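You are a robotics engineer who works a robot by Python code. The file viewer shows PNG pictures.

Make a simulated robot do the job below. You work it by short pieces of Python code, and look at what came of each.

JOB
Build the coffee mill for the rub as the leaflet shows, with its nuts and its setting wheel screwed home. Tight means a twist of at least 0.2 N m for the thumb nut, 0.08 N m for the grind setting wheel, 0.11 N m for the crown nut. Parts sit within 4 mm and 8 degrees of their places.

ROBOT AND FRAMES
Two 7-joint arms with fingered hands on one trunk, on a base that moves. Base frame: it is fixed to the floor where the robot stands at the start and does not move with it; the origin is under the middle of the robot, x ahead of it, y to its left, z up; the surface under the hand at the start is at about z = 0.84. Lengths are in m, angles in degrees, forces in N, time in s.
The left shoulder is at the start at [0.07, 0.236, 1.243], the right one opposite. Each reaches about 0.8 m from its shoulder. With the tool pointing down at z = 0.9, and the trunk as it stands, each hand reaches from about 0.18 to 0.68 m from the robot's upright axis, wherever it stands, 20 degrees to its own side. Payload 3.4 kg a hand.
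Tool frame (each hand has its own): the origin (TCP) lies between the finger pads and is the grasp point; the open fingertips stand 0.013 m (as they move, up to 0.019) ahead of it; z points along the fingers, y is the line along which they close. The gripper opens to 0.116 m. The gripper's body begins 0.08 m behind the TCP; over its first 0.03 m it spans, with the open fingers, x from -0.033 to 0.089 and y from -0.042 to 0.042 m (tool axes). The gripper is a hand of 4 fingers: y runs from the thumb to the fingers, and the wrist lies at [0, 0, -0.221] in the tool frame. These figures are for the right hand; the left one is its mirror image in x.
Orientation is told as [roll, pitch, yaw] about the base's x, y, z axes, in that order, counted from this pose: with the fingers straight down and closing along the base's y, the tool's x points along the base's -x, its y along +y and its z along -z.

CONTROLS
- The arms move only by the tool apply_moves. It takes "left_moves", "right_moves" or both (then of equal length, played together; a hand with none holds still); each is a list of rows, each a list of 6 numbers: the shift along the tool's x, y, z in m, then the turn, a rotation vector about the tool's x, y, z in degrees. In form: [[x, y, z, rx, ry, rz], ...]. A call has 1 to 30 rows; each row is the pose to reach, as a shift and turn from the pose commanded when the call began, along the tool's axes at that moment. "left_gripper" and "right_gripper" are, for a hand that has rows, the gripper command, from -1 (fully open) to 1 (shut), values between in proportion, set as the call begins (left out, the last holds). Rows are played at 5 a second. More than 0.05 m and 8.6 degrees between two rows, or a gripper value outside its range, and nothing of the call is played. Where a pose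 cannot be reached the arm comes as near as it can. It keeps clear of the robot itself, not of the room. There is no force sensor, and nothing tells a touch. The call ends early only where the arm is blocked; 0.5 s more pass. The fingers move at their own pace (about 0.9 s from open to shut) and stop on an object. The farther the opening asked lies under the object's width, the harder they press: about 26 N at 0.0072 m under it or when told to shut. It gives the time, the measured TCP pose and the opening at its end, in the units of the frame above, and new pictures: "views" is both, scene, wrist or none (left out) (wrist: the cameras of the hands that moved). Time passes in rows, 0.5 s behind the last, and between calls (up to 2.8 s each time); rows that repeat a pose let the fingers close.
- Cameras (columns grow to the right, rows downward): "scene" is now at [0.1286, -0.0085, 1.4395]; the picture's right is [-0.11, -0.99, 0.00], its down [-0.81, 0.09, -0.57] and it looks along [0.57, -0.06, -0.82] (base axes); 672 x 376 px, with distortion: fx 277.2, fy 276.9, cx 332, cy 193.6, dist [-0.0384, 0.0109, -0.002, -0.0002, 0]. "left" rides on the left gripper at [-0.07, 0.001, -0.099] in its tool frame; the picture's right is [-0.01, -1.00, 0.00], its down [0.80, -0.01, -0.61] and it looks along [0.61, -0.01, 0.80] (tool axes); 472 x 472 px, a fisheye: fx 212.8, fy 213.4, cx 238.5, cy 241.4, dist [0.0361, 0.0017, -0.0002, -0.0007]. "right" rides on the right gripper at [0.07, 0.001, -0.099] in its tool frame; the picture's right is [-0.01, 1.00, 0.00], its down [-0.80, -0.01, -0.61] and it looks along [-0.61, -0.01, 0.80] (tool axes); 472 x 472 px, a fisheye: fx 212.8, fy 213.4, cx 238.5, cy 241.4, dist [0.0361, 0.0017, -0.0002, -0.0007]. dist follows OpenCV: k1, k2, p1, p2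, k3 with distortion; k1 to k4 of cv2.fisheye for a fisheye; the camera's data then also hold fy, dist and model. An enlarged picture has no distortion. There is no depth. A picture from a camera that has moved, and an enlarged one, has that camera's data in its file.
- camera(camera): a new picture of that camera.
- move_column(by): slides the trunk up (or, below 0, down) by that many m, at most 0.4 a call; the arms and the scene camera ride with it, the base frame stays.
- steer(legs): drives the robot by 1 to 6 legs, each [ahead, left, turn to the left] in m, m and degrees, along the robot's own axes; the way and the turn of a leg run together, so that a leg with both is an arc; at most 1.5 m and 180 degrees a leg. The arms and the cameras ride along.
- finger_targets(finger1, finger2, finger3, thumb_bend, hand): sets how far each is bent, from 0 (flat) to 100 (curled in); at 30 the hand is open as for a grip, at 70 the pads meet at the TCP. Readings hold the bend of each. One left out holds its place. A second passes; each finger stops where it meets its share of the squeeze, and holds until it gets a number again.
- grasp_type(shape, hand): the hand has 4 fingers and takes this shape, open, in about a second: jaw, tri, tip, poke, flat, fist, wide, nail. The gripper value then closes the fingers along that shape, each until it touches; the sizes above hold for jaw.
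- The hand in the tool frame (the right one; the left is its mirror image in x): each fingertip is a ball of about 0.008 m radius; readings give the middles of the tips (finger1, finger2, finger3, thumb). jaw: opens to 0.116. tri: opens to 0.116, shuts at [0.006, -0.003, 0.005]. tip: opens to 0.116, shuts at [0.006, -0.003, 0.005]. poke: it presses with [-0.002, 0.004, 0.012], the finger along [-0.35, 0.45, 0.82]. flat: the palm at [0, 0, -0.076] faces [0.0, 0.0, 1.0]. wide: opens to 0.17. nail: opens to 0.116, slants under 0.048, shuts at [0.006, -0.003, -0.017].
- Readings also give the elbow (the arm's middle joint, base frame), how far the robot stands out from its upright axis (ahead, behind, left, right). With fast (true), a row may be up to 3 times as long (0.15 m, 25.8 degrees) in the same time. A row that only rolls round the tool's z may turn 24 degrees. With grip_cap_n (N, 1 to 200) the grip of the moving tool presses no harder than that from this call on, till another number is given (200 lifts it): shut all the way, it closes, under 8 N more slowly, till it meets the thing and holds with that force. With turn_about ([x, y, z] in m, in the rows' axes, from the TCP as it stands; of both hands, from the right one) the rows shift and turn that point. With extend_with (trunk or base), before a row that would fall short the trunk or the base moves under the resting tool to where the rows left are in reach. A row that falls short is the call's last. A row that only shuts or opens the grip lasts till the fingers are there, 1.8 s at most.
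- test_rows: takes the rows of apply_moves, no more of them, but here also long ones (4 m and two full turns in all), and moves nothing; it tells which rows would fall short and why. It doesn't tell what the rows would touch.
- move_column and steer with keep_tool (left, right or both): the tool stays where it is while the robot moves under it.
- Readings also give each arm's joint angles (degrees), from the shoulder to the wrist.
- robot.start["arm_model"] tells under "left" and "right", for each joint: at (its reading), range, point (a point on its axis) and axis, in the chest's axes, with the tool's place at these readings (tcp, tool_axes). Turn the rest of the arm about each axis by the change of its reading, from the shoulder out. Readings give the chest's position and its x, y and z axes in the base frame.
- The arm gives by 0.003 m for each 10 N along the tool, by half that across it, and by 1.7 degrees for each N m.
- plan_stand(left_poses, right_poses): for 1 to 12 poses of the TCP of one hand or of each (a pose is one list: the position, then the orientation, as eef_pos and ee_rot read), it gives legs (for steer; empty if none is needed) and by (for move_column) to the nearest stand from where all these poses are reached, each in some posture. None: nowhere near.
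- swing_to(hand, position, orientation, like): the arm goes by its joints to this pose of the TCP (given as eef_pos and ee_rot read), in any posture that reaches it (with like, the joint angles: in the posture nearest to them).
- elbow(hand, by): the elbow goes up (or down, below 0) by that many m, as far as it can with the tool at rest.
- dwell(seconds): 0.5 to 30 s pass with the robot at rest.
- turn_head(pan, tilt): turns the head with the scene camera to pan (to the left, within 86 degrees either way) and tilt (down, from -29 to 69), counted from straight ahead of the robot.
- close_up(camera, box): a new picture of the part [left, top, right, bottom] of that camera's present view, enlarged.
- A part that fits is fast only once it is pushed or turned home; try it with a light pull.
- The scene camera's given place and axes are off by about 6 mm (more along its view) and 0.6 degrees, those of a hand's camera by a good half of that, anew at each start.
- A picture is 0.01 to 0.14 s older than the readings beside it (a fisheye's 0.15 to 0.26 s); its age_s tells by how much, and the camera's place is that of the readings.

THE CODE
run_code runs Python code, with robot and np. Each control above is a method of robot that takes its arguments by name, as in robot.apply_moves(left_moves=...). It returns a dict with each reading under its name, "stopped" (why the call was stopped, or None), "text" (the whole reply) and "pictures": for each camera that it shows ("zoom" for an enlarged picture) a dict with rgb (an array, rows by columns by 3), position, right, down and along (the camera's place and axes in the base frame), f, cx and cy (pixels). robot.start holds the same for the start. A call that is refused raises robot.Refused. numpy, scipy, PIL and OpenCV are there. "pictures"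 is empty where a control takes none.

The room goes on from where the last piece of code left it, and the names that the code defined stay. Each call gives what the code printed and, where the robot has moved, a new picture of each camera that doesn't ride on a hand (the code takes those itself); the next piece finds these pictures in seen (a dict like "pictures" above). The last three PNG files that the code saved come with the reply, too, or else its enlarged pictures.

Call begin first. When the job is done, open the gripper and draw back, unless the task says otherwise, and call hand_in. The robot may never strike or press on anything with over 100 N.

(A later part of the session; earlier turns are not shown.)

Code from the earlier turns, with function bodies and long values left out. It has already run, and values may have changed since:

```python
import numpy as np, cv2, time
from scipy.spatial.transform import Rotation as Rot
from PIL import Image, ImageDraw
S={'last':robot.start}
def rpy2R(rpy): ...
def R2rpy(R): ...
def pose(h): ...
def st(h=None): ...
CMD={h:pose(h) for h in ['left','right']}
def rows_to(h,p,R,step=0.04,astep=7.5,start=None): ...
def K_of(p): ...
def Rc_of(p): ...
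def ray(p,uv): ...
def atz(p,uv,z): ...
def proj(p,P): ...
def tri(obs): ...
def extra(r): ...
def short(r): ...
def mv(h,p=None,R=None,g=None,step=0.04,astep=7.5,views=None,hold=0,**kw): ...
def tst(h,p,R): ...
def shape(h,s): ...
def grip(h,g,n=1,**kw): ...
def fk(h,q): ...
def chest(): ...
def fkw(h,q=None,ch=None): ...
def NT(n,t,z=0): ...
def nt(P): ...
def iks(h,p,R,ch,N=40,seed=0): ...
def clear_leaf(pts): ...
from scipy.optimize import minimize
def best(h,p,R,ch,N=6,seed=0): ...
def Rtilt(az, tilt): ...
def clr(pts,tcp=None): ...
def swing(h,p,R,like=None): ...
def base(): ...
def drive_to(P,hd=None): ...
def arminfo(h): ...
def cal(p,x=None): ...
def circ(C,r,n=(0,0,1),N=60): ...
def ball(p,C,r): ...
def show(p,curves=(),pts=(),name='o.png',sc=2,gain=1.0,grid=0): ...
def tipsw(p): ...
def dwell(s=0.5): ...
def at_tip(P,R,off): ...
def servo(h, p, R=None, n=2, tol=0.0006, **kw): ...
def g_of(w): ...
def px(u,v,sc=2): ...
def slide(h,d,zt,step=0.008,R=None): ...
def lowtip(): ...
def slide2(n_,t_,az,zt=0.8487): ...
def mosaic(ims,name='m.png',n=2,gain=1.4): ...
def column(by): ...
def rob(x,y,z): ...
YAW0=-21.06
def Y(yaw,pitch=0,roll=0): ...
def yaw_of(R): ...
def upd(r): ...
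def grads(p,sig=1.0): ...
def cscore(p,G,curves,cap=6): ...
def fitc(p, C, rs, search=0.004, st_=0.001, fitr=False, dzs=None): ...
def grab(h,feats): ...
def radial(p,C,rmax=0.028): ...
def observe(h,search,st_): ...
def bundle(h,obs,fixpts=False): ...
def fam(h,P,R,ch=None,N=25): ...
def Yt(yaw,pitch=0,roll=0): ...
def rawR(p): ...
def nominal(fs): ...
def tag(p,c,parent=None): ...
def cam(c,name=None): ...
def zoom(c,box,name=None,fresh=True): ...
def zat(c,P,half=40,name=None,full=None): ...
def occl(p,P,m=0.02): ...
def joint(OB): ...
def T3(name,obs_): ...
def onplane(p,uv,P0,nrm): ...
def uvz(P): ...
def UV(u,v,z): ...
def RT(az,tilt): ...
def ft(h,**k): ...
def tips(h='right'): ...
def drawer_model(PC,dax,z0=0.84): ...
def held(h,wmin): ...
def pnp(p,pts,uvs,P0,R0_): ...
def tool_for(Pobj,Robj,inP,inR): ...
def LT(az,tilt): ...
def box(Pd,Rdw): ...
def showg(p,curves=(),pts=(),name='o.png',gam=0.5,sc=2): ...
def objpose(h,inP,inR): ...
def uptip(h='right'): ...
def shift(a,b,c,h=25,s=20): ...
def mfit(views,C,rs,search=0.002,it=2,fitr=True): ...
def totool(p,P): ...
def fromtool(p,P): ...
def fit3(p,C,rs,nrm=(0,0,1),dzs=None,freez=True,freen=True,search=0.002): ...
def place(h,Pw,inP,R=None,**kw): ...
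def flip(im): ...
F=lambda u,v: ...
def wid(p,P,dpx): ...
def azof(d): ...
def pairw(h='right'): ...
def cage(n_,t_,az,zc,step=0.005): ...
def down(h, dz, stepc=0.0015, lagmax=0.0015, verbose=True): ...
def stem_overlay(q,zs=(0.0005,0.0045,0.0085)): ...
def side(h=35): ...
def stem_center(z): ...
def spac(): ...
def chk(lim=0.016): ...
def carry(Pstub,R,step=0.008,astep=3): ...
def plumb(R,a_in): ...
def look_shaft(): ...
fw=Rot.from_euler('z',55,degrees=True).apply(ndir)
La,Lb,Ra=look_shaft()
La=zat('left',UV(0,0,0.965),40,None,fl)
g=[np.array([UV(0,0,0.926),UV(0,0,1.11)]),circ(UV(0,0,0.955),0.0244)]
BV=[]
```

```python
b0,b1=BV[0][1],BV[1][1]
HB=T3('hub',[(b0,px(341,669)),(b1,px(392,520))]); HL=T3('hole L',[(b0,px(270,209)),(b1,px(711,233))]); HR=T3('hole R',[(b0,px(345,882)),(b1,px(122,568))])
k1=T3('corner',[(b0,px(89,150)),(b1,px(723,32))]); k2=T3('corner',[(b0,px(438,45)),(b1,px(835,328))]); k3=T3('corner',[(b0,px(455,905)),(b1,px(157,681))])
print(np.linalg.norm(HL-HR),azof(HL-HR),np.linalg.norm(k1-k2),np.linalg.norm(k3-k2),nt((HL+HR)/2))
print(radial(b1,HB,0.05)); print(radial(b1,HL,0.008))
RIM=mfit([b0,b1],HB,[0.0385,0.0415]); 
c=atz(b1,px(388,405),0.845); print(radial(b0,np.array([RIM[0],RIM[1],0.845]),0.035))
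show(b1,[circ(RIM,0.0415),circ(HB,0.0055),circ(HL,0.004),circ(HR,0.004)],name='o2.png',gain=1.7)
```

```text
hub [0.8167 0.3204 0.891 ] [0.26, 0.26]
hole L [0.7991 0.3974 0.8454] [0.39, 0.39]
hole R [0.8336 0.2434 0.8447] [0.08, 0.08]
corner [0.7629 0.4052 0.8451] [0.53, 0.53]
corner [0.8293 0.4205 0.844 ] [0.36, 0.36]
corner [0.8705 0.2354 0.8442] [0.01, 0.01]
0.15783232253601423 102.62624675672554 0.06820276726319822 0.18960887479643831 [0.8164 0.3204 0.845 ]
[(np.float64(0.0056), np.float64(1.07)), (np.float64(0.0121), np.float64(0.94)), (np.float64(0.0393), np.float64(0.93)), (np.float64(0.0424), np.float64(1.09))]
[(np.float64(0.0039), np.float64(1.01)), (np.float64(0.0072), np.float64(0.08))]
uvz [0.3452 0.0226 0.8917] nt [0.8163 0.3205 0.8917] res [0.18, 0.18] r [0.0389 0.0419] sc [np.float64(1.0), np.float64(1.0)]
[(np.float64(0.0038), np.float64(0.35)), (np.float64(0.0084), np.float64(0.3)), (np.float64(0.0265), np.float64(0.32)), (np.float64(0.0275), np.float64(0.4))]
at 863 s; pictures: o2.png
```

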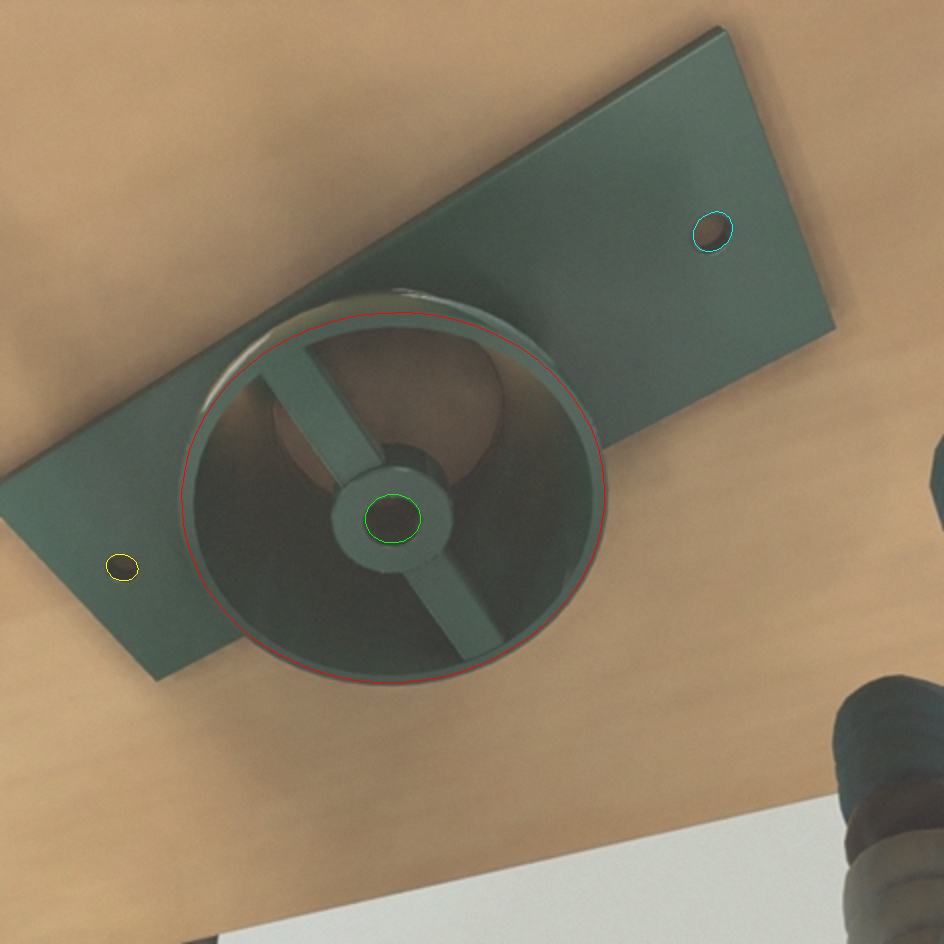

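```python
BC=(RIM+HB+(HL+HR)/2)/3; BC[2]=0.8915
Rb=Y(102.6); Tb=np.array([BC[0],BC[1],0.875+0.005])
mv('left',Tb+[0,0,0.05],Rb,step=0.02,g=g_of(0.10)); print(servo('left',Tb+[0,0,0.05]))
mv('left',CMD['left'][0]-[0,0,0.05],step=0.01); dwell(); print(pose('left')[0]-Tb)
BXL=[128,70,348,290]
q0=zoom('left',BXL)
grip('left',1,6,grip_cap_n=200); dwell(); tips('left'); q1=zoom('left',BXL)
P0=CMD['left'][0].copy()
mv('left',P0+[0,0,0.012],step=0.003); dwell(); tips('left'); q2=zoom('left',BXL)
for k in range(2): mv('left',P0+[0,0,0.025],step=0.015); mv('left',P0+[0,0,0.012],step=0.015)
dwell(6); tips('left'); q3=zoom('left',BXL)
mosaic([show(q0,[circ(BC,0.042)],name=None,sc=1)]+[q['rgb'] for q in (q1,q2,q3)],gain=1.6)
```

```text
[-0.0009  0.0005  0.0009]
[ 0.0004 -0.0019  0.0001]
left w 0.0605 [48.0, 49.0, 50.0, 48.0] [[-0.0194, 0.0409, 0.0042], [0.0187, 0.0387, 0.0044], [0.0186, -0.0367, 0.0043], [-0.0194, -0.0387, 0.0036]]
left w 0.0605 [48.0, 49.0, 50.0, 48.0] [[-0.0194, 0.0409, 0.0042], [0.0187, 0.0387, 0.0044], [0.0186, -0.0367, 0.0043], [-0.0194, -0.0387, 0.0036]]
left w 0.0603 [48.0, 49.0, 50.0, 48.0] [[-0.019, 0.0399, 0.0039], [0.0188, 0.0381, 0.0047], [0.0186, -0.0367, 0.0043], [-0.0194, -0.0387, 0.0036]]
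at 886 s; pictures: scene, m.png
```

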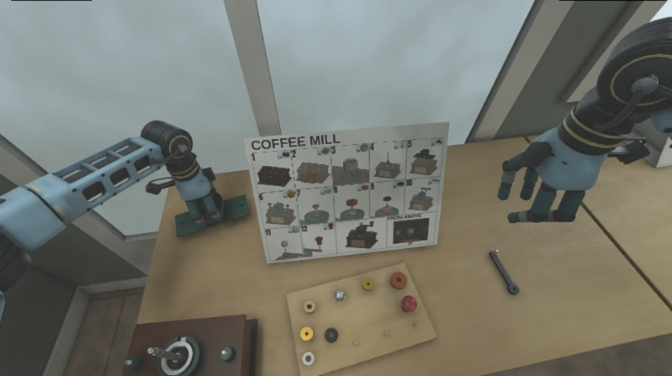

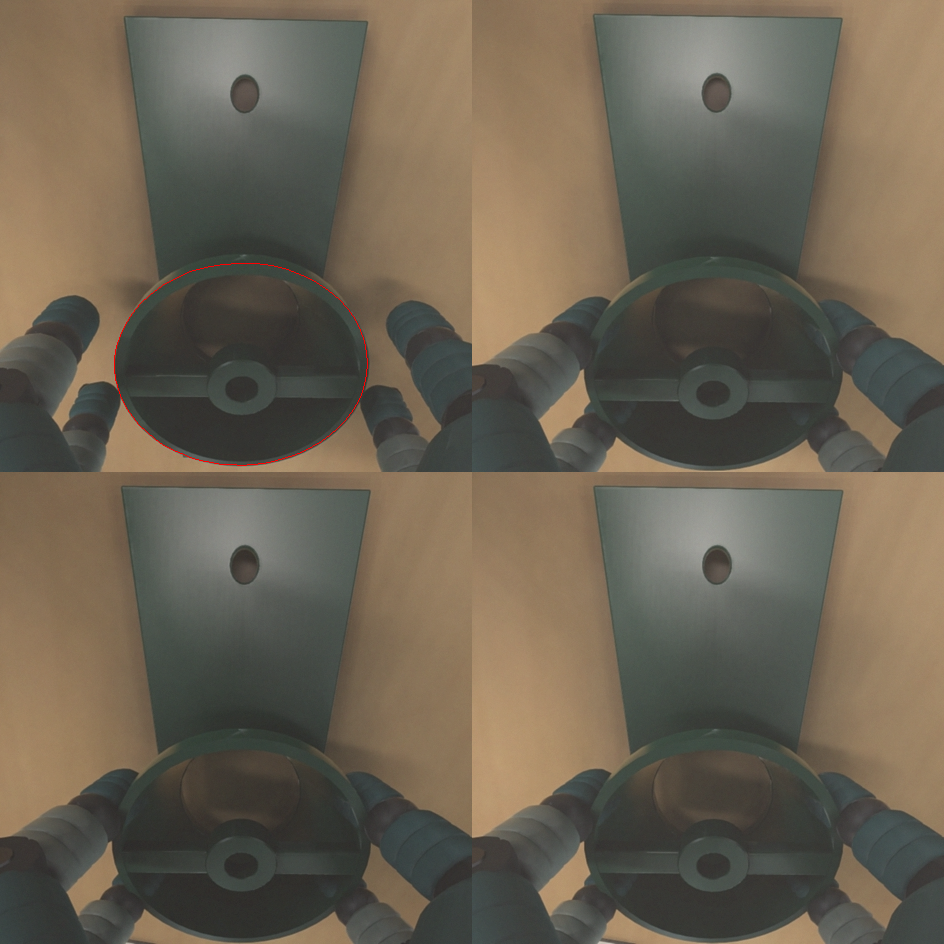

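```python
def bridge_curves(P,R):
    c=lambda a,b,z: P+R@np.array([a,b,z]); n=R[:,2]
    return [circ(P,0.0422,n,90),circ(P,0.0392,n,90),circ(P,0.0121,n,30),circ(P,0.0056,n,20),circ(c(0.0789,0,-0.0465),0.0039,n,20),
            np.linspace(c(0.0948,-0.034,-0.0465),c(0.0948,0.034,-0.0465),30),np.linspace(c(0.0948,-0.034,-0.0465),c(0.04,-0.034,-0.0465),30),np.linspace(c(0.0948,0.034,-0.0465),c(0.04,0.034,-0.0465),30)]
def fit6(p,curvefn,P,R,sigs=(3,1.5,1.0),d0=0.001):
    x=np.zeros(6)
    for sig in sigs:
        G=grads(p,sig)
        f=lambda x:-cscore(p,G,curvefn(P+x[:3],Rot.from_rotvec(x[3:]*20).as_matrix()@R),cap=3)
        o=minimize(f,x,method='Nelder-Mead',options=dict(initial_simplex=x+np.vstack([np.zeros(6),np.eye(6)*d0*sig/3]),xatol=1e-5,fatol=1e-4,maxfev=700)); x=o.x
    return P+x[:3],Rot.from_rotvec(x[3:]*20).as_matrix()@R,-o.fun
def Raz(az): return Rot.from_euler('z',az+YAW0,degrees=True).as_matrix()
# reference: the model on the picture before the grip
Pq,Rq,sc=fit6(q0,bridge_curves,BC,Raz(102.6)); print(nt(Pq),Rot.from_matrix(Raz(102.6).T@Rq).as_euler('xyz',degrees=True),sc)
Pb,Rbw,sc=fit6(q3,bridge_curves,fromtool(q3,totool(q0,Pq))+[0,0,0.0015],Raz(102.6)); print(nt(Pb),Rot.from_matrix(Raz(102.6).T@Rbw).as_euler('xyz',degrees=True),sc)
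bP=totool(q3,Pb); bR=q3['tcp'][1].T@Rbw; print(bP)
show(q3,bridge_curves(Pb,Rbw),name='o1.png',gain=1.7)
mv('left',NT(0.67,0.32,0.92),Y(95),step=0.015,astep=3); held('left',0.055)
column(0.07); held('left',0.055)
mv('left',NT(0.66,0.30,1.10),Y(87),step=0.015,astep=3); held('left',0.055); st('left')
drive_to(NT(0.04,0.12)); held('left',0.055)
r=upd(robot.steer(legs=[[-0.02,0.13,0]],keep_tool='left')); r=upd(robot.steer(legs=[[0,0,9]],keep_tool='left')); dwell()
for hh in CMD: CMD[hh]=pose(hh)
print(nt(base()[0]),base()[1],uvz(pose('left')[0]),nt(pose('right')[0])); st('left')
```

```text
[0.8167 0.3203 0.8915] [0.0872 0.1256 0.4223] 1.5169007267346268
[0.8156 0.3221 0.9072] [-0.7305  0.0175  0.3389] 1.4243103441976819
[-0.0012  0.0005 -0.0135]
left [0.7229, 0.0404, 1.1007] [0.0, 0.1, 66.1] w 0.06 jaw bend [48.0, 49.0, 50.0, 48.0] J [71.8, 72.6, -72.5, 127.2, -94.3, 93.1, 60.0]
t 892.8 stopped None chest [0.2656, 0.006, 1.3336] base [0.2622, 0.01, -30.2]
base [0.0796, 0.0965, -30.7] [0.0396 0.1187 0.    ] None {}
[0.0391 0.2478 0.    ] -21.5 [-0.0128 -0.0085  1.1006] [ 0.415  -0.0564  1.1903]
left [0.538, 0.1251, 1.1006] [0.0, 0.1, 65.5] w 0.0597 jaw bend [48.0, 50.0, 50.0, 48.0] J [75.9, 30.7, -76.9, 109.0, -99.9, 99.2, 73.2]
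t 903.0 stopped None chest [0.1289, 0.2147, 1.3337] base [0.1256, 0.2172, -21.5]
at 903 s; pictures: scene, o1.png
```

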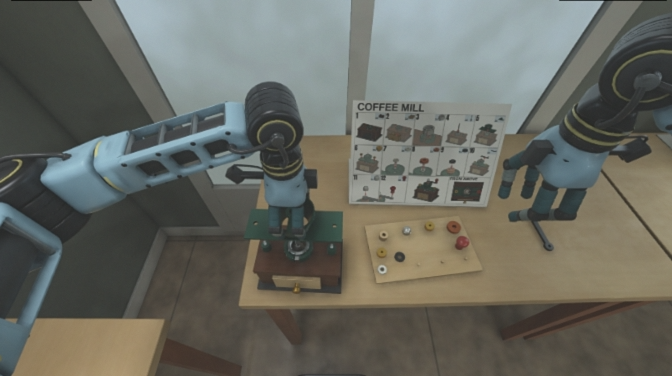

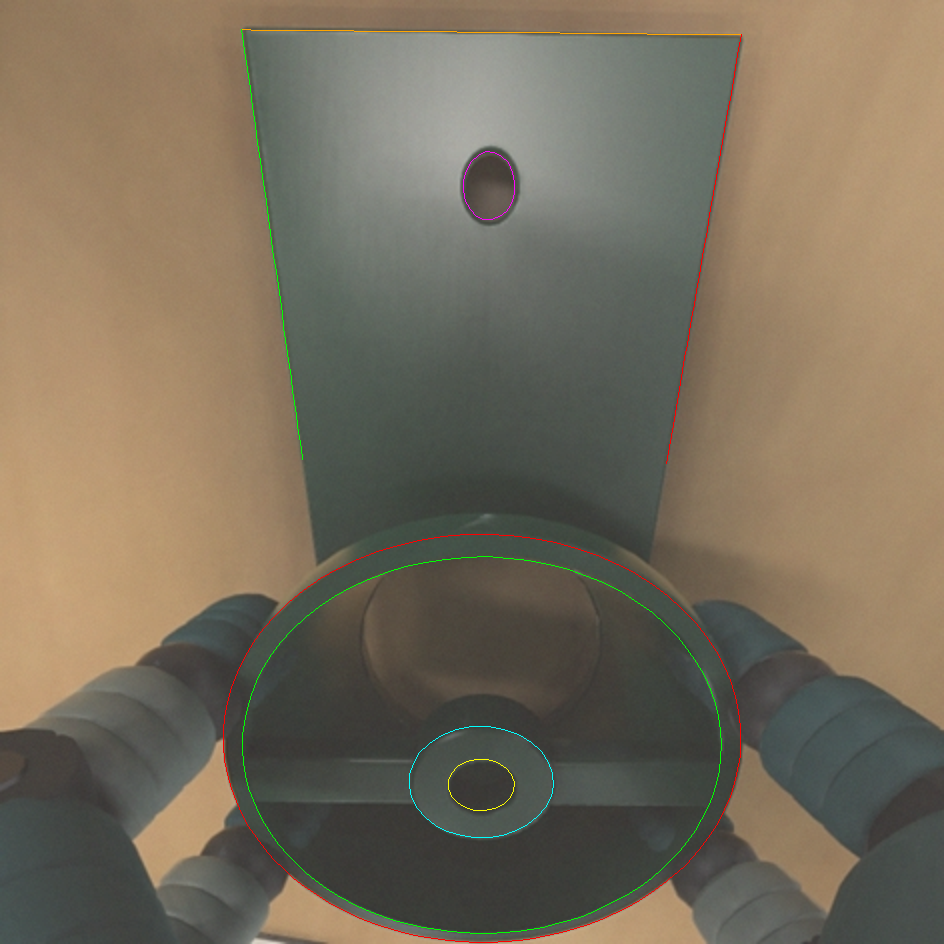

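```python
RB=Raz(86.7)
def bridge_to(z,u=0,v=0,**kw):
    T,R=tool_for(UV(u,v,z),RB,bP,bR); off=np.clip(CMD['left'][0]-pose('left')[0],-0.004,0.004); mv('left',T+off,R,**kw); return servo('left',T)
print(bridge_to(1.104,step=0.01))
mv('right',NT(0.36,0.05,1.08),Y(60),g=-1); mv('right',NT(0.355,0.20,0.985),Y(45,-38)); dwell(0.7); arminfo('right')
def look_bridge():
    fl=cam('left'); La=zoom('left',[168,150,308,290],fresh=False); Lb=zoom('left',[198,60,278,140],fresh=False)
    Pb,Rbw=fromtool(La,bP),La['tcp'][1]@bR
    g=bridge_curves(Pb,Rbw)[2:5]+[np.array([UV(0,0,0.955),UV(0,0,1.039)]),np.array([UV(0,0.0789,0.947),UV(0,0.0789,0.96)])]
    fr=cam('right'); Ra=zat('right',UV(0,0,Pb[2]-0.06),70,None,fr)
    return La,Lb,Ra,g,Pb,Rbw
La,Lb,Ra,g,Pb,Rbw=look_bridge(); print(uvz(Pb))
show(La,g,name='o1.png',gain=1.7); Image.fromarray(flip(show(Ra,g+bridge_curves(Pb,Rbw)[:1],name=None,gain=1.6))).save('o2.png')
```

```text
[ 0.0002  0.0003 -0.0004]
STOPPED/SHORT None {'right hand out of reach, approached as far as the arm can': 'row 3 (row 3: joint 4 at its end (1 is at the shoulder); short by 0.019 m and 5.0 degrees)', "right joints allow a turn about the tool's z of": [60.0, -290.0]}
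Traceback (most recent call last):
  File "code124", line 6, in <module>
    mv('right',NT(0.36,0.05,1.08),Y(60),g=-1); mv('right',NT(0.355,0.20,0.985),Y(45,-38)); dwell(0.7); arminfo('right')
                                               ~~^^^^^^^^^^^^^^^^^^^^^^^^^^^^^^^^^^^^^^^^
  File "code11", line 21, in mv
    print('STOPPED/SHORT',r['stopped'],extra(r)); CMD[h]=pose(h); raise RuntimeError('move short')
                                                                  ^^^^^^^^^^^^^^^^^^^^^^^^^^^^^^^^
RuntimeError: move short
at 910 s; pictures: scene
```

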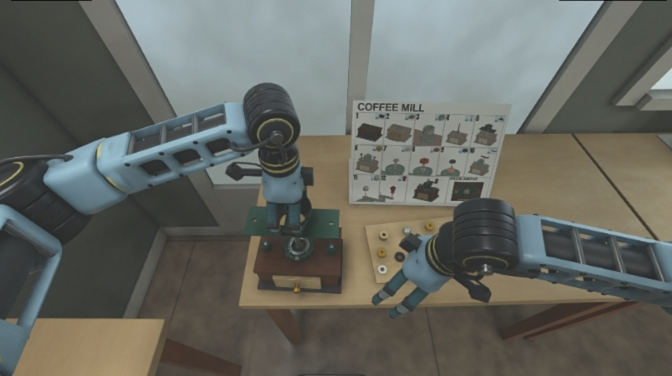

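```python
arminfo('right')
mv('right',NT(0.40,0.11,0.98),None); mv('right',NT(0.385,0.175,0.97),Y(58,-38)); dwell(0.7); arminfo('right')
def look_bridge():
    fl=cam('left'); La=zoom('left',[168,150,308,290],fresh=False); Lb=zoom('left',[198,60,278,140],fresh=False)
    Pb,Rbw=fromtool(La,bP),La['tcp'][1]@bR
    g=bridge_curves(Pb,Rbw)[2:5]+[np.array([UV(0,0,0.955),UV(0,0,1.039)]),np.array([UV(0,0.0789,0.947),UV(0,0.0789,0.96)])]
    fr=cam('right'); Ra=zat('right',UV(0,0,Pb[2]-0.06),70,None,fr)
    return La,Lb,Ra,g,Pb,Rbw
La,Lb,Ra,g,Pb,Rbw=look_bridge(); print(uvz(Pb))
show(La,g,name='o1.png',gain=1.7); Image.fromarray(flip(show(Ra,g+bridge_curves(Pb,Rbw)[:1],name=None,gain=1.6))).save('o2.png')
```

```text
tcp [0.3612 0.1086 1.0443] wrist [0.3216 0.0668 1.2597] elbow [ 0.2261 -0.2225  1.2481] clr 0.49 [50.8, 63.3, -70.2, 144.4, -119.4, 81.3, 112.5]
tcp [0.3838 0.177  0.9696] wrist [0.3092 0.06   1.1437] elbow [ 0.1987 -0.2171  1.2065] clr 0.442 [34.2, 61.3, -76.9, 133.9, -146.5, 45.2, 110.3]
[-0.0007  0.0006  1.1028]
at 913 s; pictures: scene, o1.png, o2.png
```

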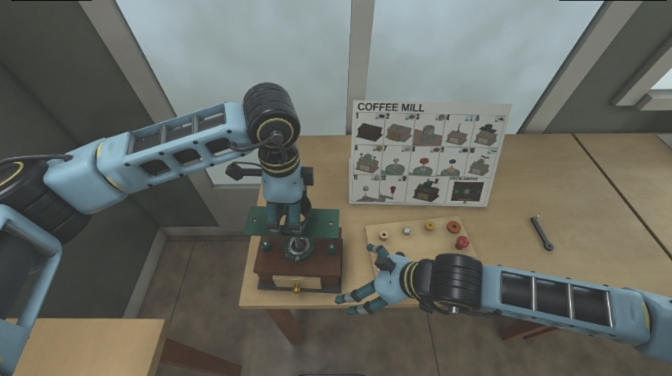

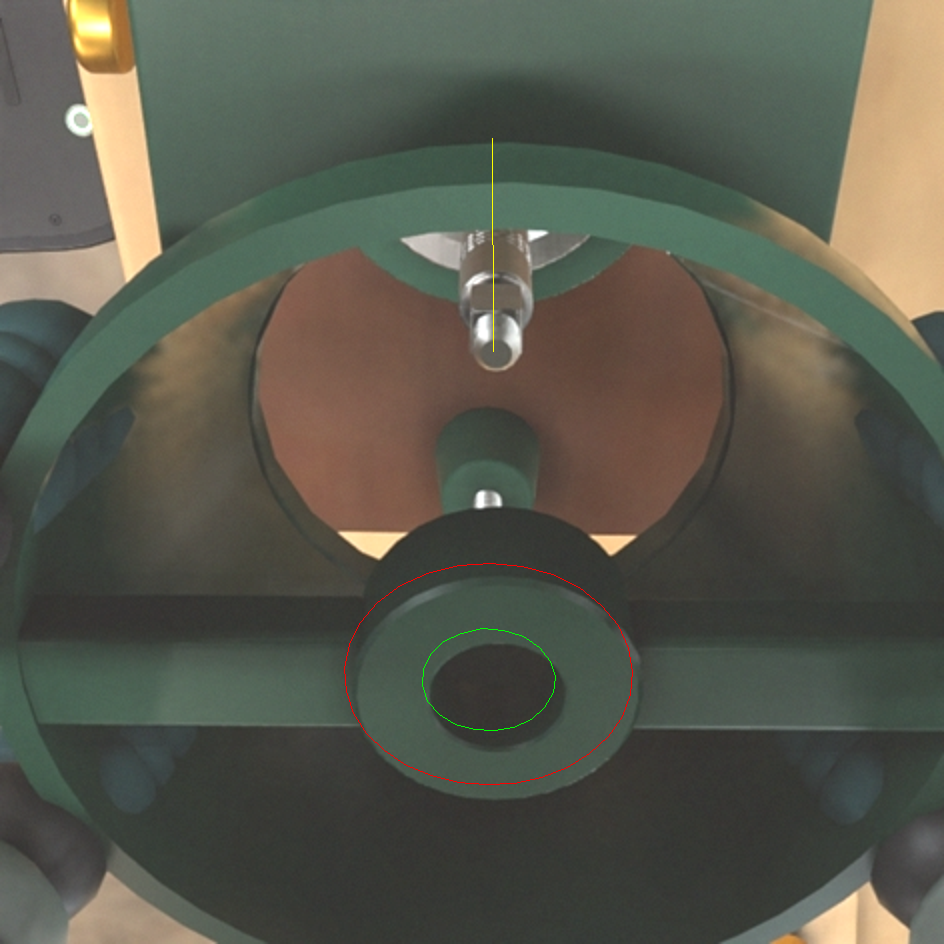

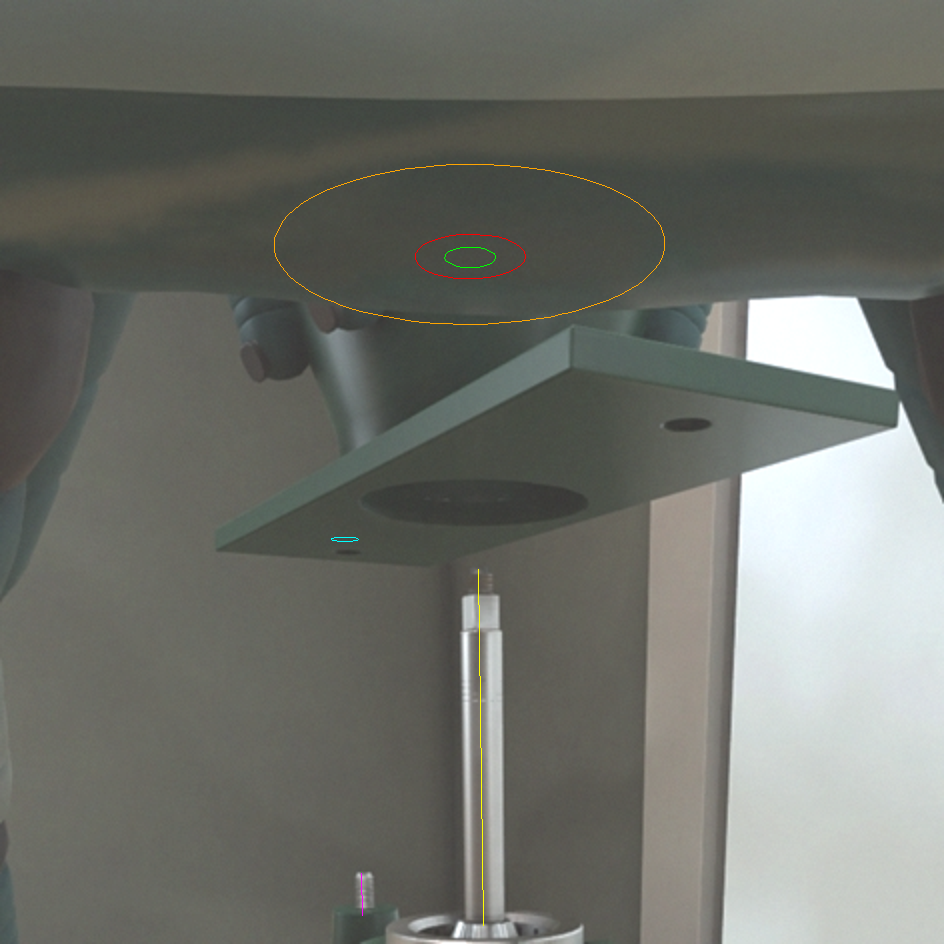

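```python
def refit_bridge():
    global bP,bR
    q=zoom('left',BXL); Pb,Rbw,sc=fit6(q,bridge_curves,fromtool(q,bP),q['tcp'][1]@bR); bP=totool(q,Pb); bR=q['tcp'][1].T@Rbw
    print('inhand',bP,'world',uvz(Pb),Rot.from_matrix(RB.T@Rbw).as_euler('xyz',degrees=True),round(sc,2)); return q,Pb,Rbw
q,Pb,Rbw=refit_bridge()
print(bridge_to(1.057,step=0.008)); q,Pb,Rbw=refit_bridge()
La,Lb,Ra,g,Pb,Rbw=look_bridge()
g2=g+[circ(Pb-[0,0,0.012],0.0056),circ(UV(0,0,1.039),0.002)]
show(La,g2,name='o1.png',gain=1.7); Image.fromarray(flip(show(Ra,g+bridge_curves(Pb,Rbw)[:1]+[circ(Pb-Rbw@[0.0789,0,0.0515],0.0039),circ(Pb-Rbw@[0,0,0.0515],0.027),np.array([UV(0,-0.0789,0.947),UV(0,-0.0789,0.96)])],name=None,gain=1.6))).save('o2.png')
```

```text
inhand [-0.0014 -0.     -0.015 ] world [-0.0001  0.0008  1.1043] [ 0.4577  0.084  -0.2746] 1.64
[-0.     -0.0005 -0.0016]
inhand [-0.0015  0.     -0.0151] world [ 0.0002 -0.0001  1.0566] [-0.2701  0.3791 -0.2214] 1.53
at 918 s; pictures: scene, o1.png, o2.png
```

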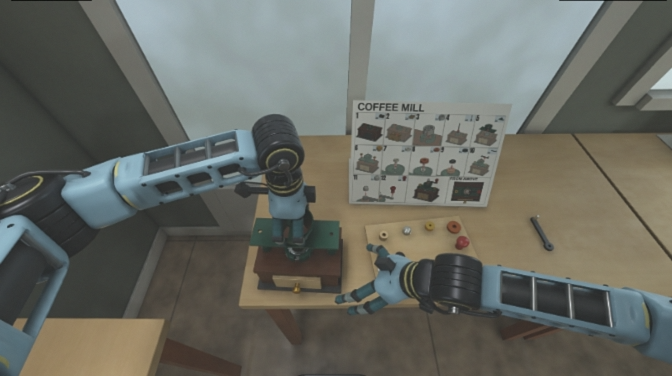

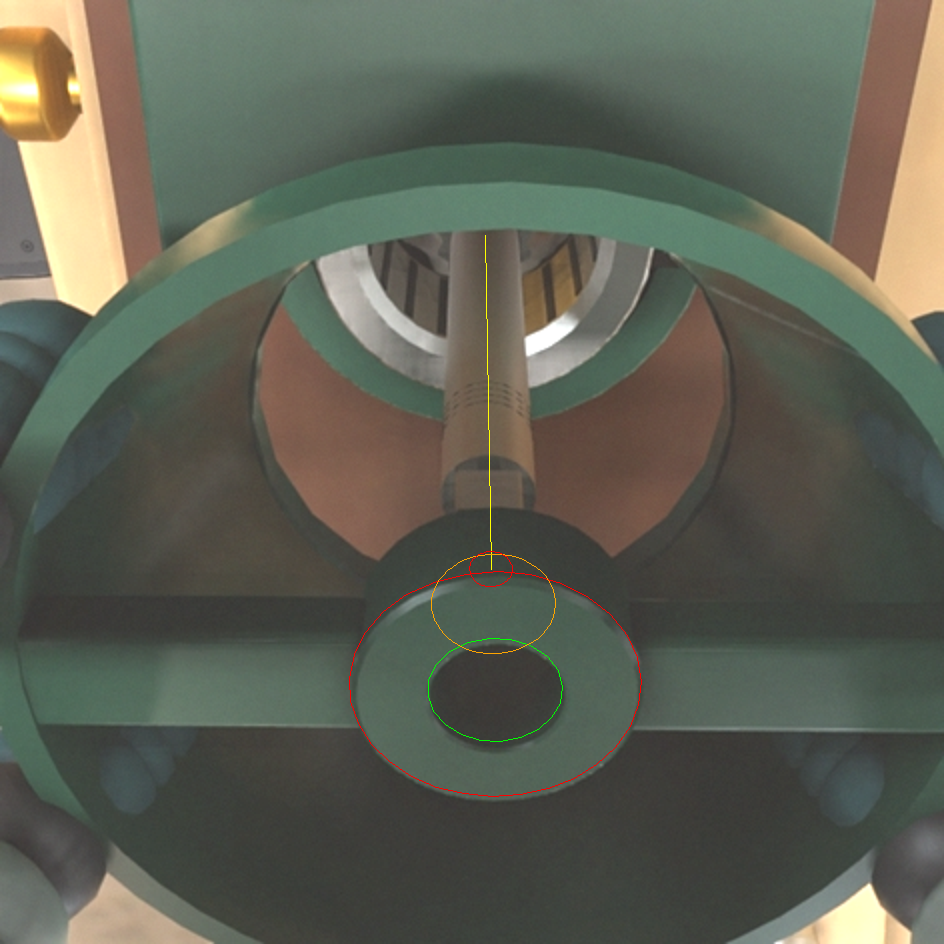

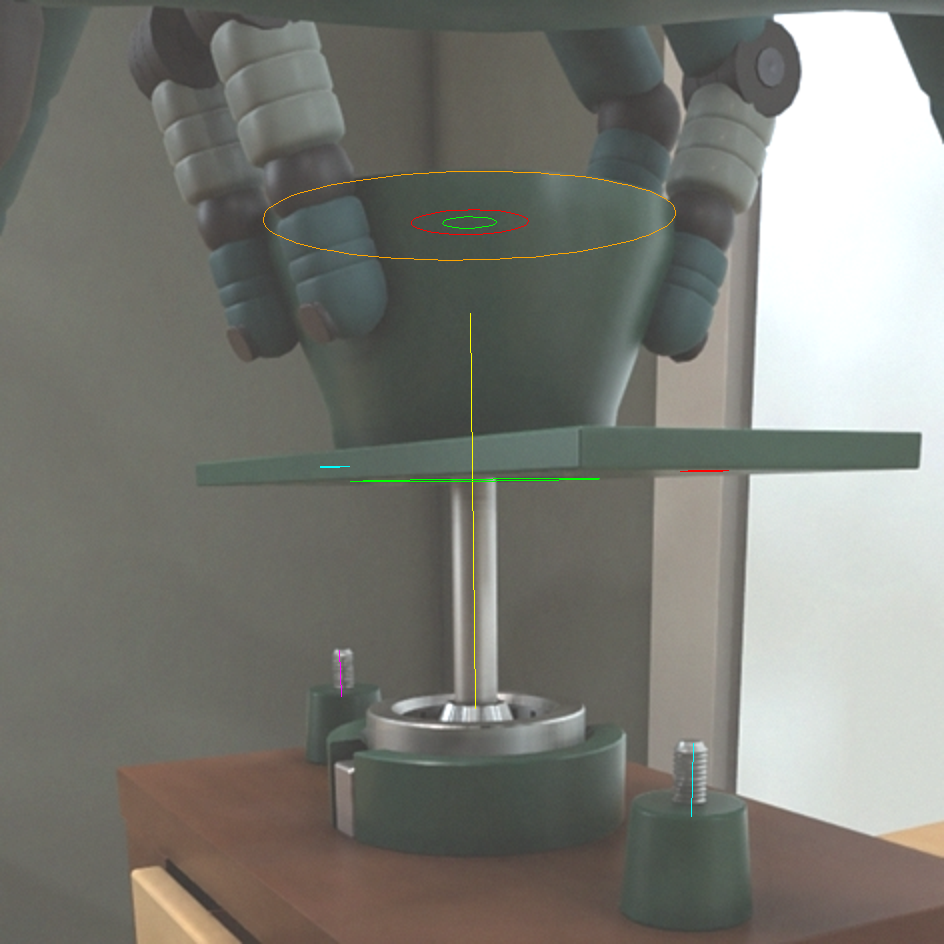

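```python
lag=down('left',0.042,0.003,0.0025)
dwell(); q,Pb,Rbw=refit_bridge()
La,Lb,Ra,g,Pb,Rbw=look_bridge()
Lc=zat('left',UV(0,0.0789,0.965),30)
Rc=zat('right',UV(0,-0.0789,0.965),25)
mosaic([show(La,g,name=None,sc=1,gain=1.7),show(Lc,g+[circ(UV(0,0.0789,0.9605),0.002)],name=None,sc=1,gain=1.7),flip(show(Ra,g,name=None,sc=1,gain=1.6)),flip(show(Rc,[circ(Pb-Rbw@[0.0789,0,0.0465],0.0039),np.array([UV(0,-0.0789,0.947),UV(0,-0.0789,0.97)])],name=None,sc=1,gain=1.6))],gain=1)
```

```text
z 1.0404 lag 3.0;
inhand [-0.0015  0.     -0.0151] world [0.0002 0.0001 1.0551] [-0.3178  0.351  -0.2482] 1.63
at 920 s; pictures: scene, m.png
```

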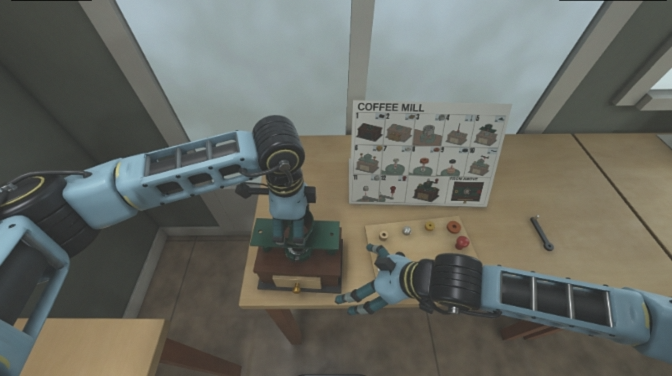

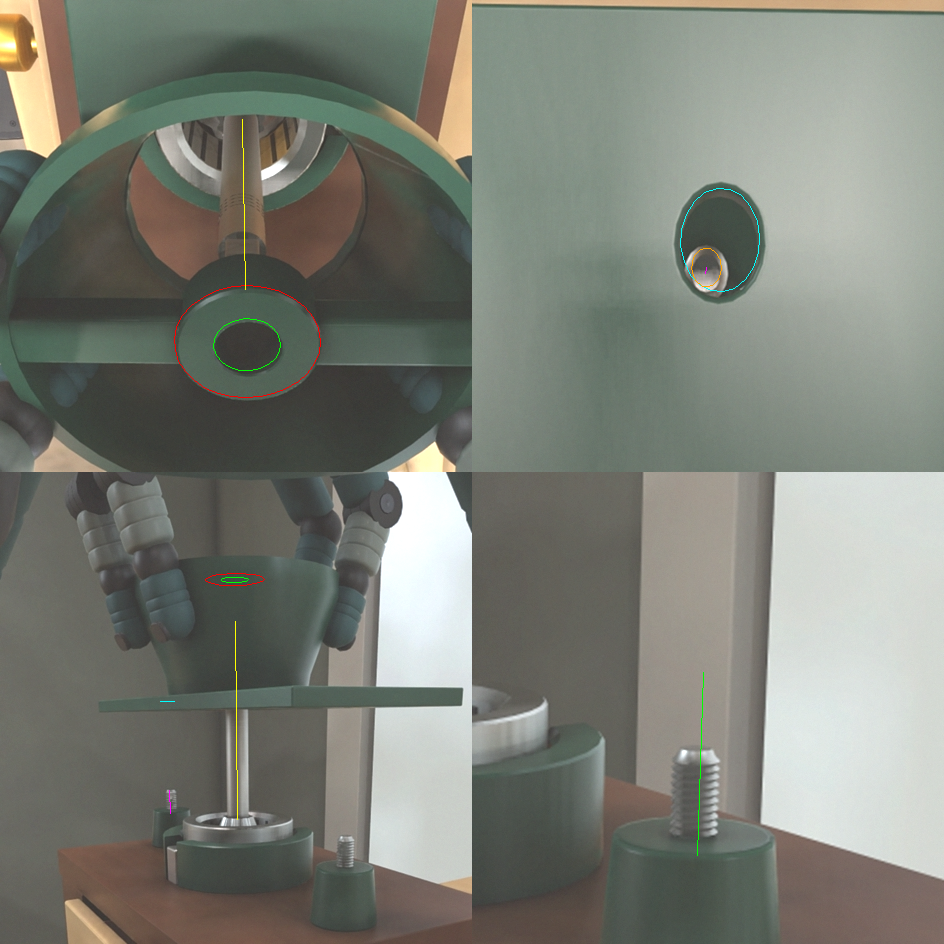

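```python
def down(h,dz,stepc=0.003,lagmax=0.003,verbose=True,off0=None):
    dwell(0.5); off0=CMD[h][0][2]-pose(h)[0][2] if off0 is None else off0; done=0; lag=0
    while done<dz-1e-6:
        s_=min(stepc,dz-done); mv(h,CMD[h][0]-[0,0,s_],hold=2); done+=s_
        lag=off0-(CMD[h][0][2]-pose(h)[0][2])
        if verbose: print(f' z {pose(h)[0][2]:.4f} lag {lag*1000:.1f}',end=';')
        if lag>lagmax: break
    if verbose: print()
    return lag
lag=down('left',0.040,0.004,0.003)
dwell(); q,Pb,Rbw=refit_bridge()
def bridge_pics():
    La,Lb,Ra,g,Pb,Rbw=look_bridge()
    Lc=zat('left',UV(0,0.0789,0.965),30)
    Rc=zat('right',UV(0,-0.0789,0.96),25)
    mosaic([show(La,g,name=None,sc=1,gain=1.7),show(Lc,g+[circ(UV(0,0.0789,0.9605),0.002)],name=None,sc=1,gain=1.7),flip(show(Ra,g,name=None,sc=1,gain=1.6)),flip(show(Rc,[circ(Pb-Rbw@[0.0789,0,0.0465],0.0039),np.array([UV(0,-0.0789,0.947),UV(0,-0.0789,0.97)])],name=None,sc=1,gain=1.6))],gain=1)
bridge_pics()
```

```text
z 1.0345 lag -1.9; z 1.0315 lag -0.9; z 1.0272 lag -1.2; z 1.0235 lag -0.9; z 1.0187 lag -1.7; z 1.0129 lag -3.5; z 1.0110 lag -1.4; z 1.0074 lag -1.0; z 1.0036 lag -0.8; z 0.9980 lag -2.4;
inhand [-0.0015 -0.0001 -0.0152] world [0.0004 0.0006 1.0137] [-0.0991  0.1027 -0.2329] 1.51
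at 934 s; pictures: scene, m.png
```

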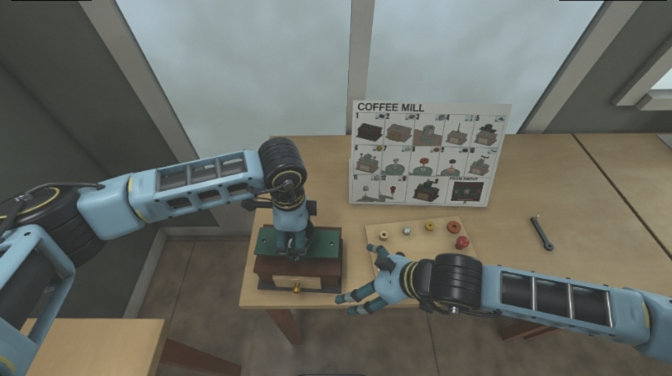

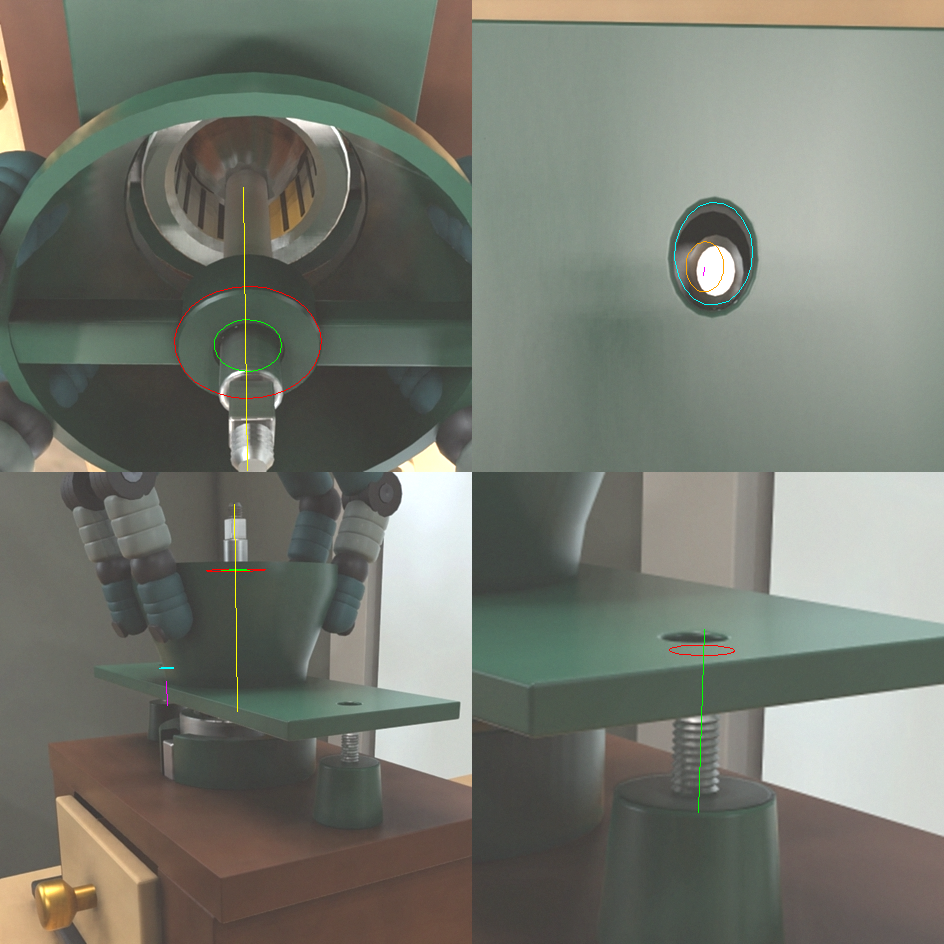

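```python
print(pose('left'),pose('right'))
```

```text
(array([0.5529, 0.1264, 0.998 ]), array([[-0.4195, -0.9078,  0.    ],
       [-0.9078,  0.4195,  0.    ],
       [ 0.    ,  0.    , -1.    ]])) (array([0.4218, 0.0273, 0.9697]), array([[-0.6309, -0.5988,  0.4933],
       [-0.4685,  0.8009,  0.3729],
       [-0.6184,  0.0041, -0.7858]]))
at 934 s; pictures: none, as the robot has not moved
```

```python
lag=down('left',0.006,0.002,0.002)
dwell(0.7)
refit_bridge()
bridge_pics()
```

```text
z 0.9960 lag 0.0; z 0.9952 lag 1.2; z 0.9937 lag 1.7;
inhand [-0.0015  0.     -0.0152] world [-0.0009  0.0005  1.0089] [-0.1404  0.0843 -0.2481] 1.47
at 939 s; pictures: scene, m.png
```

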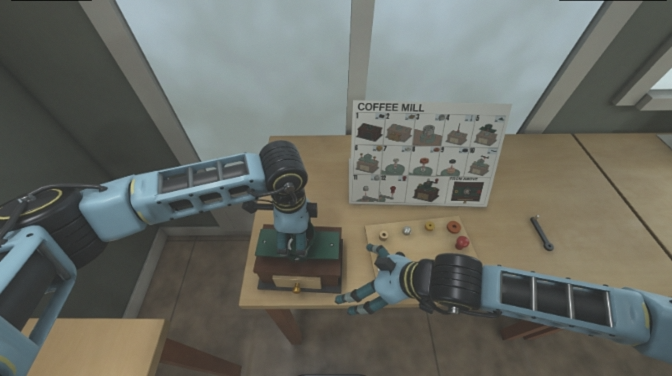

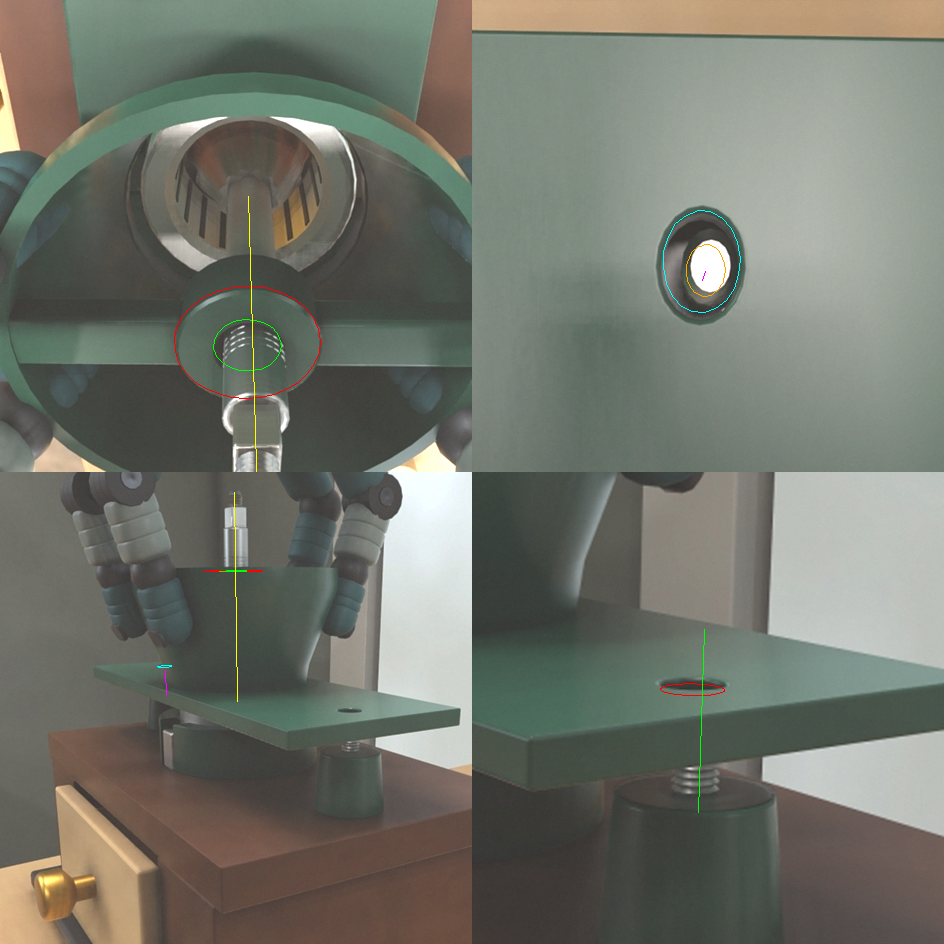

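```python
lag=down('left',0.006,0.002,0.002)
dwell(0.7)
refit_bridge()
bridge_pics()
```

```text
z 0.9902 lag -1.5; z 0.9894 lag -0.3; z 0.9864 lag -1.3;
inhand [-0.0018 -0.0001 -0.0157] world [-0.0014 -0.001   1.0021] [-0.0293 -0.6009 -0.2848] 1.49
at 943 s; pictures: scene, m.png
```

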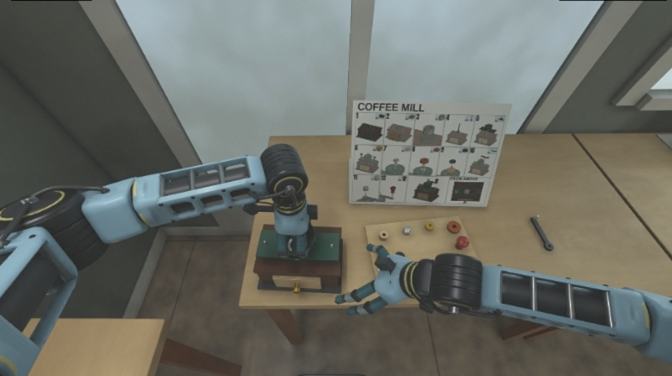

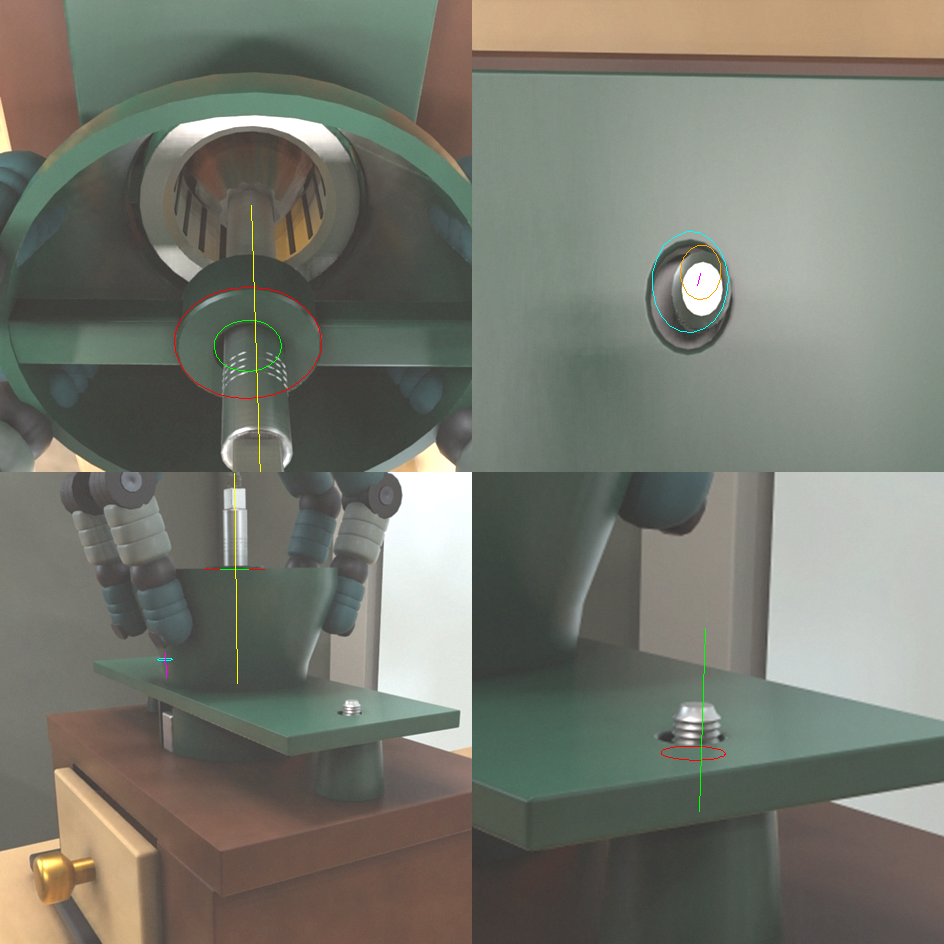

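```python
lag=down('left',0.005,0.0017,0.002)
dwell(0.7)
refit_bridge()
bridge_pics()
```

```text
z 0.9851 lag 0.4; z 0.9848 lag 1.8; z 0.9846 lag 3.2;
inhand [-0.0017 -0.     -0.0164] world [-0.0004 -0.0004  1.0014] [-0.1755 -0.9668 -0.2228] 1.39
at 948 s; pictures: scene, m.png
```

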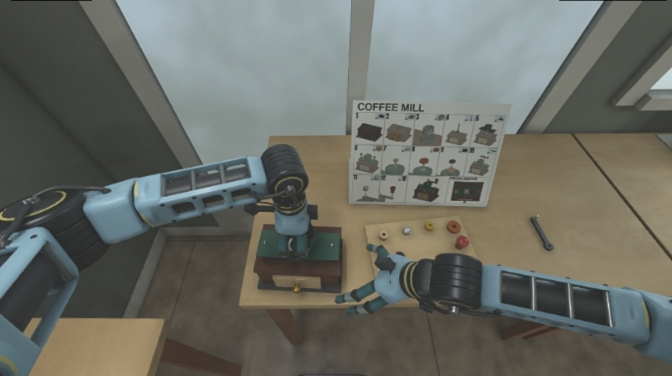

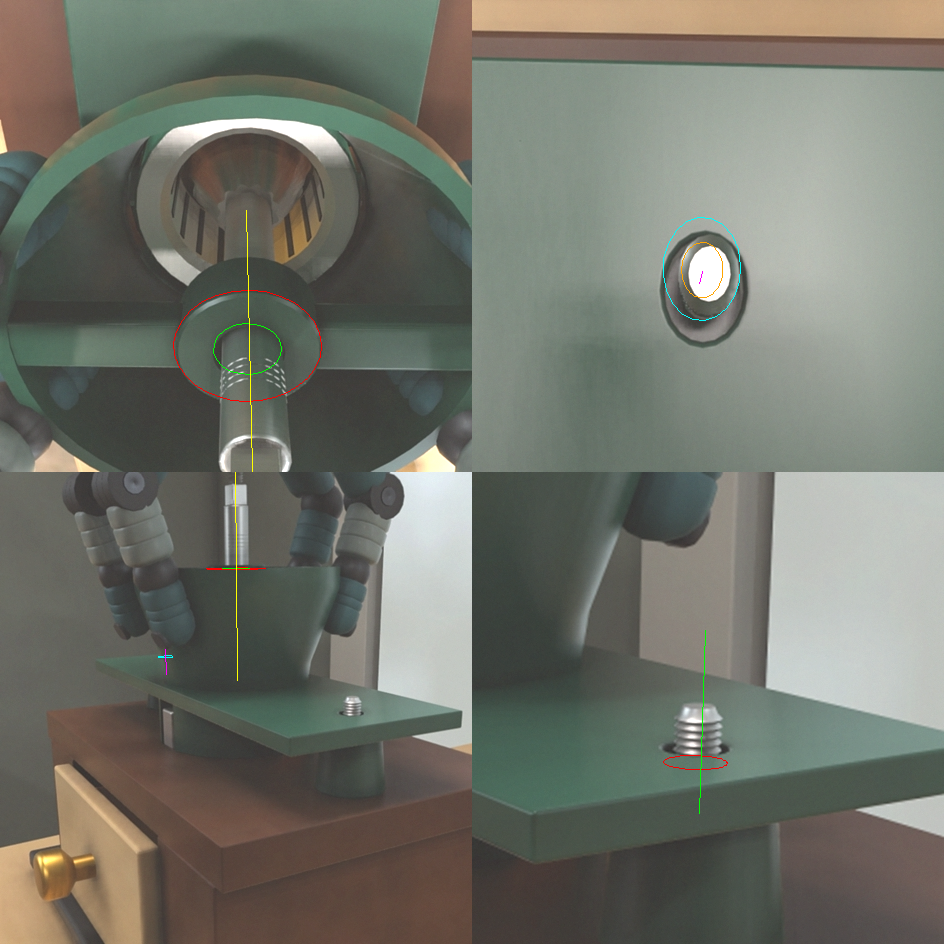

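```python
mv('left',CMD['left'][0]+[0,0,0.002],hold=1)
grip('left',g_of(0.085),3)
grip('left',-1,3)
print(S['last']['left_grip_width'])
mv('left',CMD['left'][0]+[0,0,0.09],step=0.015)
dwell(0.7)
fl=cam('left'); fr=cam('right')
La=zat('left',UV(0,0,1.0),70,None,fl)
Ra=zat('right',UV(0,0,0.97),70,None,fr)
Rc=zat('right',UV(0,-0.0789,0.96),25,None,fr)
mosaic([fl['rgb'],La['rgb'],flip(show(Ra,name=None,sc=1)),flip(show(Rc,name=None,sc=1))],gain=1.6)
```

```text
0.1156
at 955 s; pictures: scene, m.png
```

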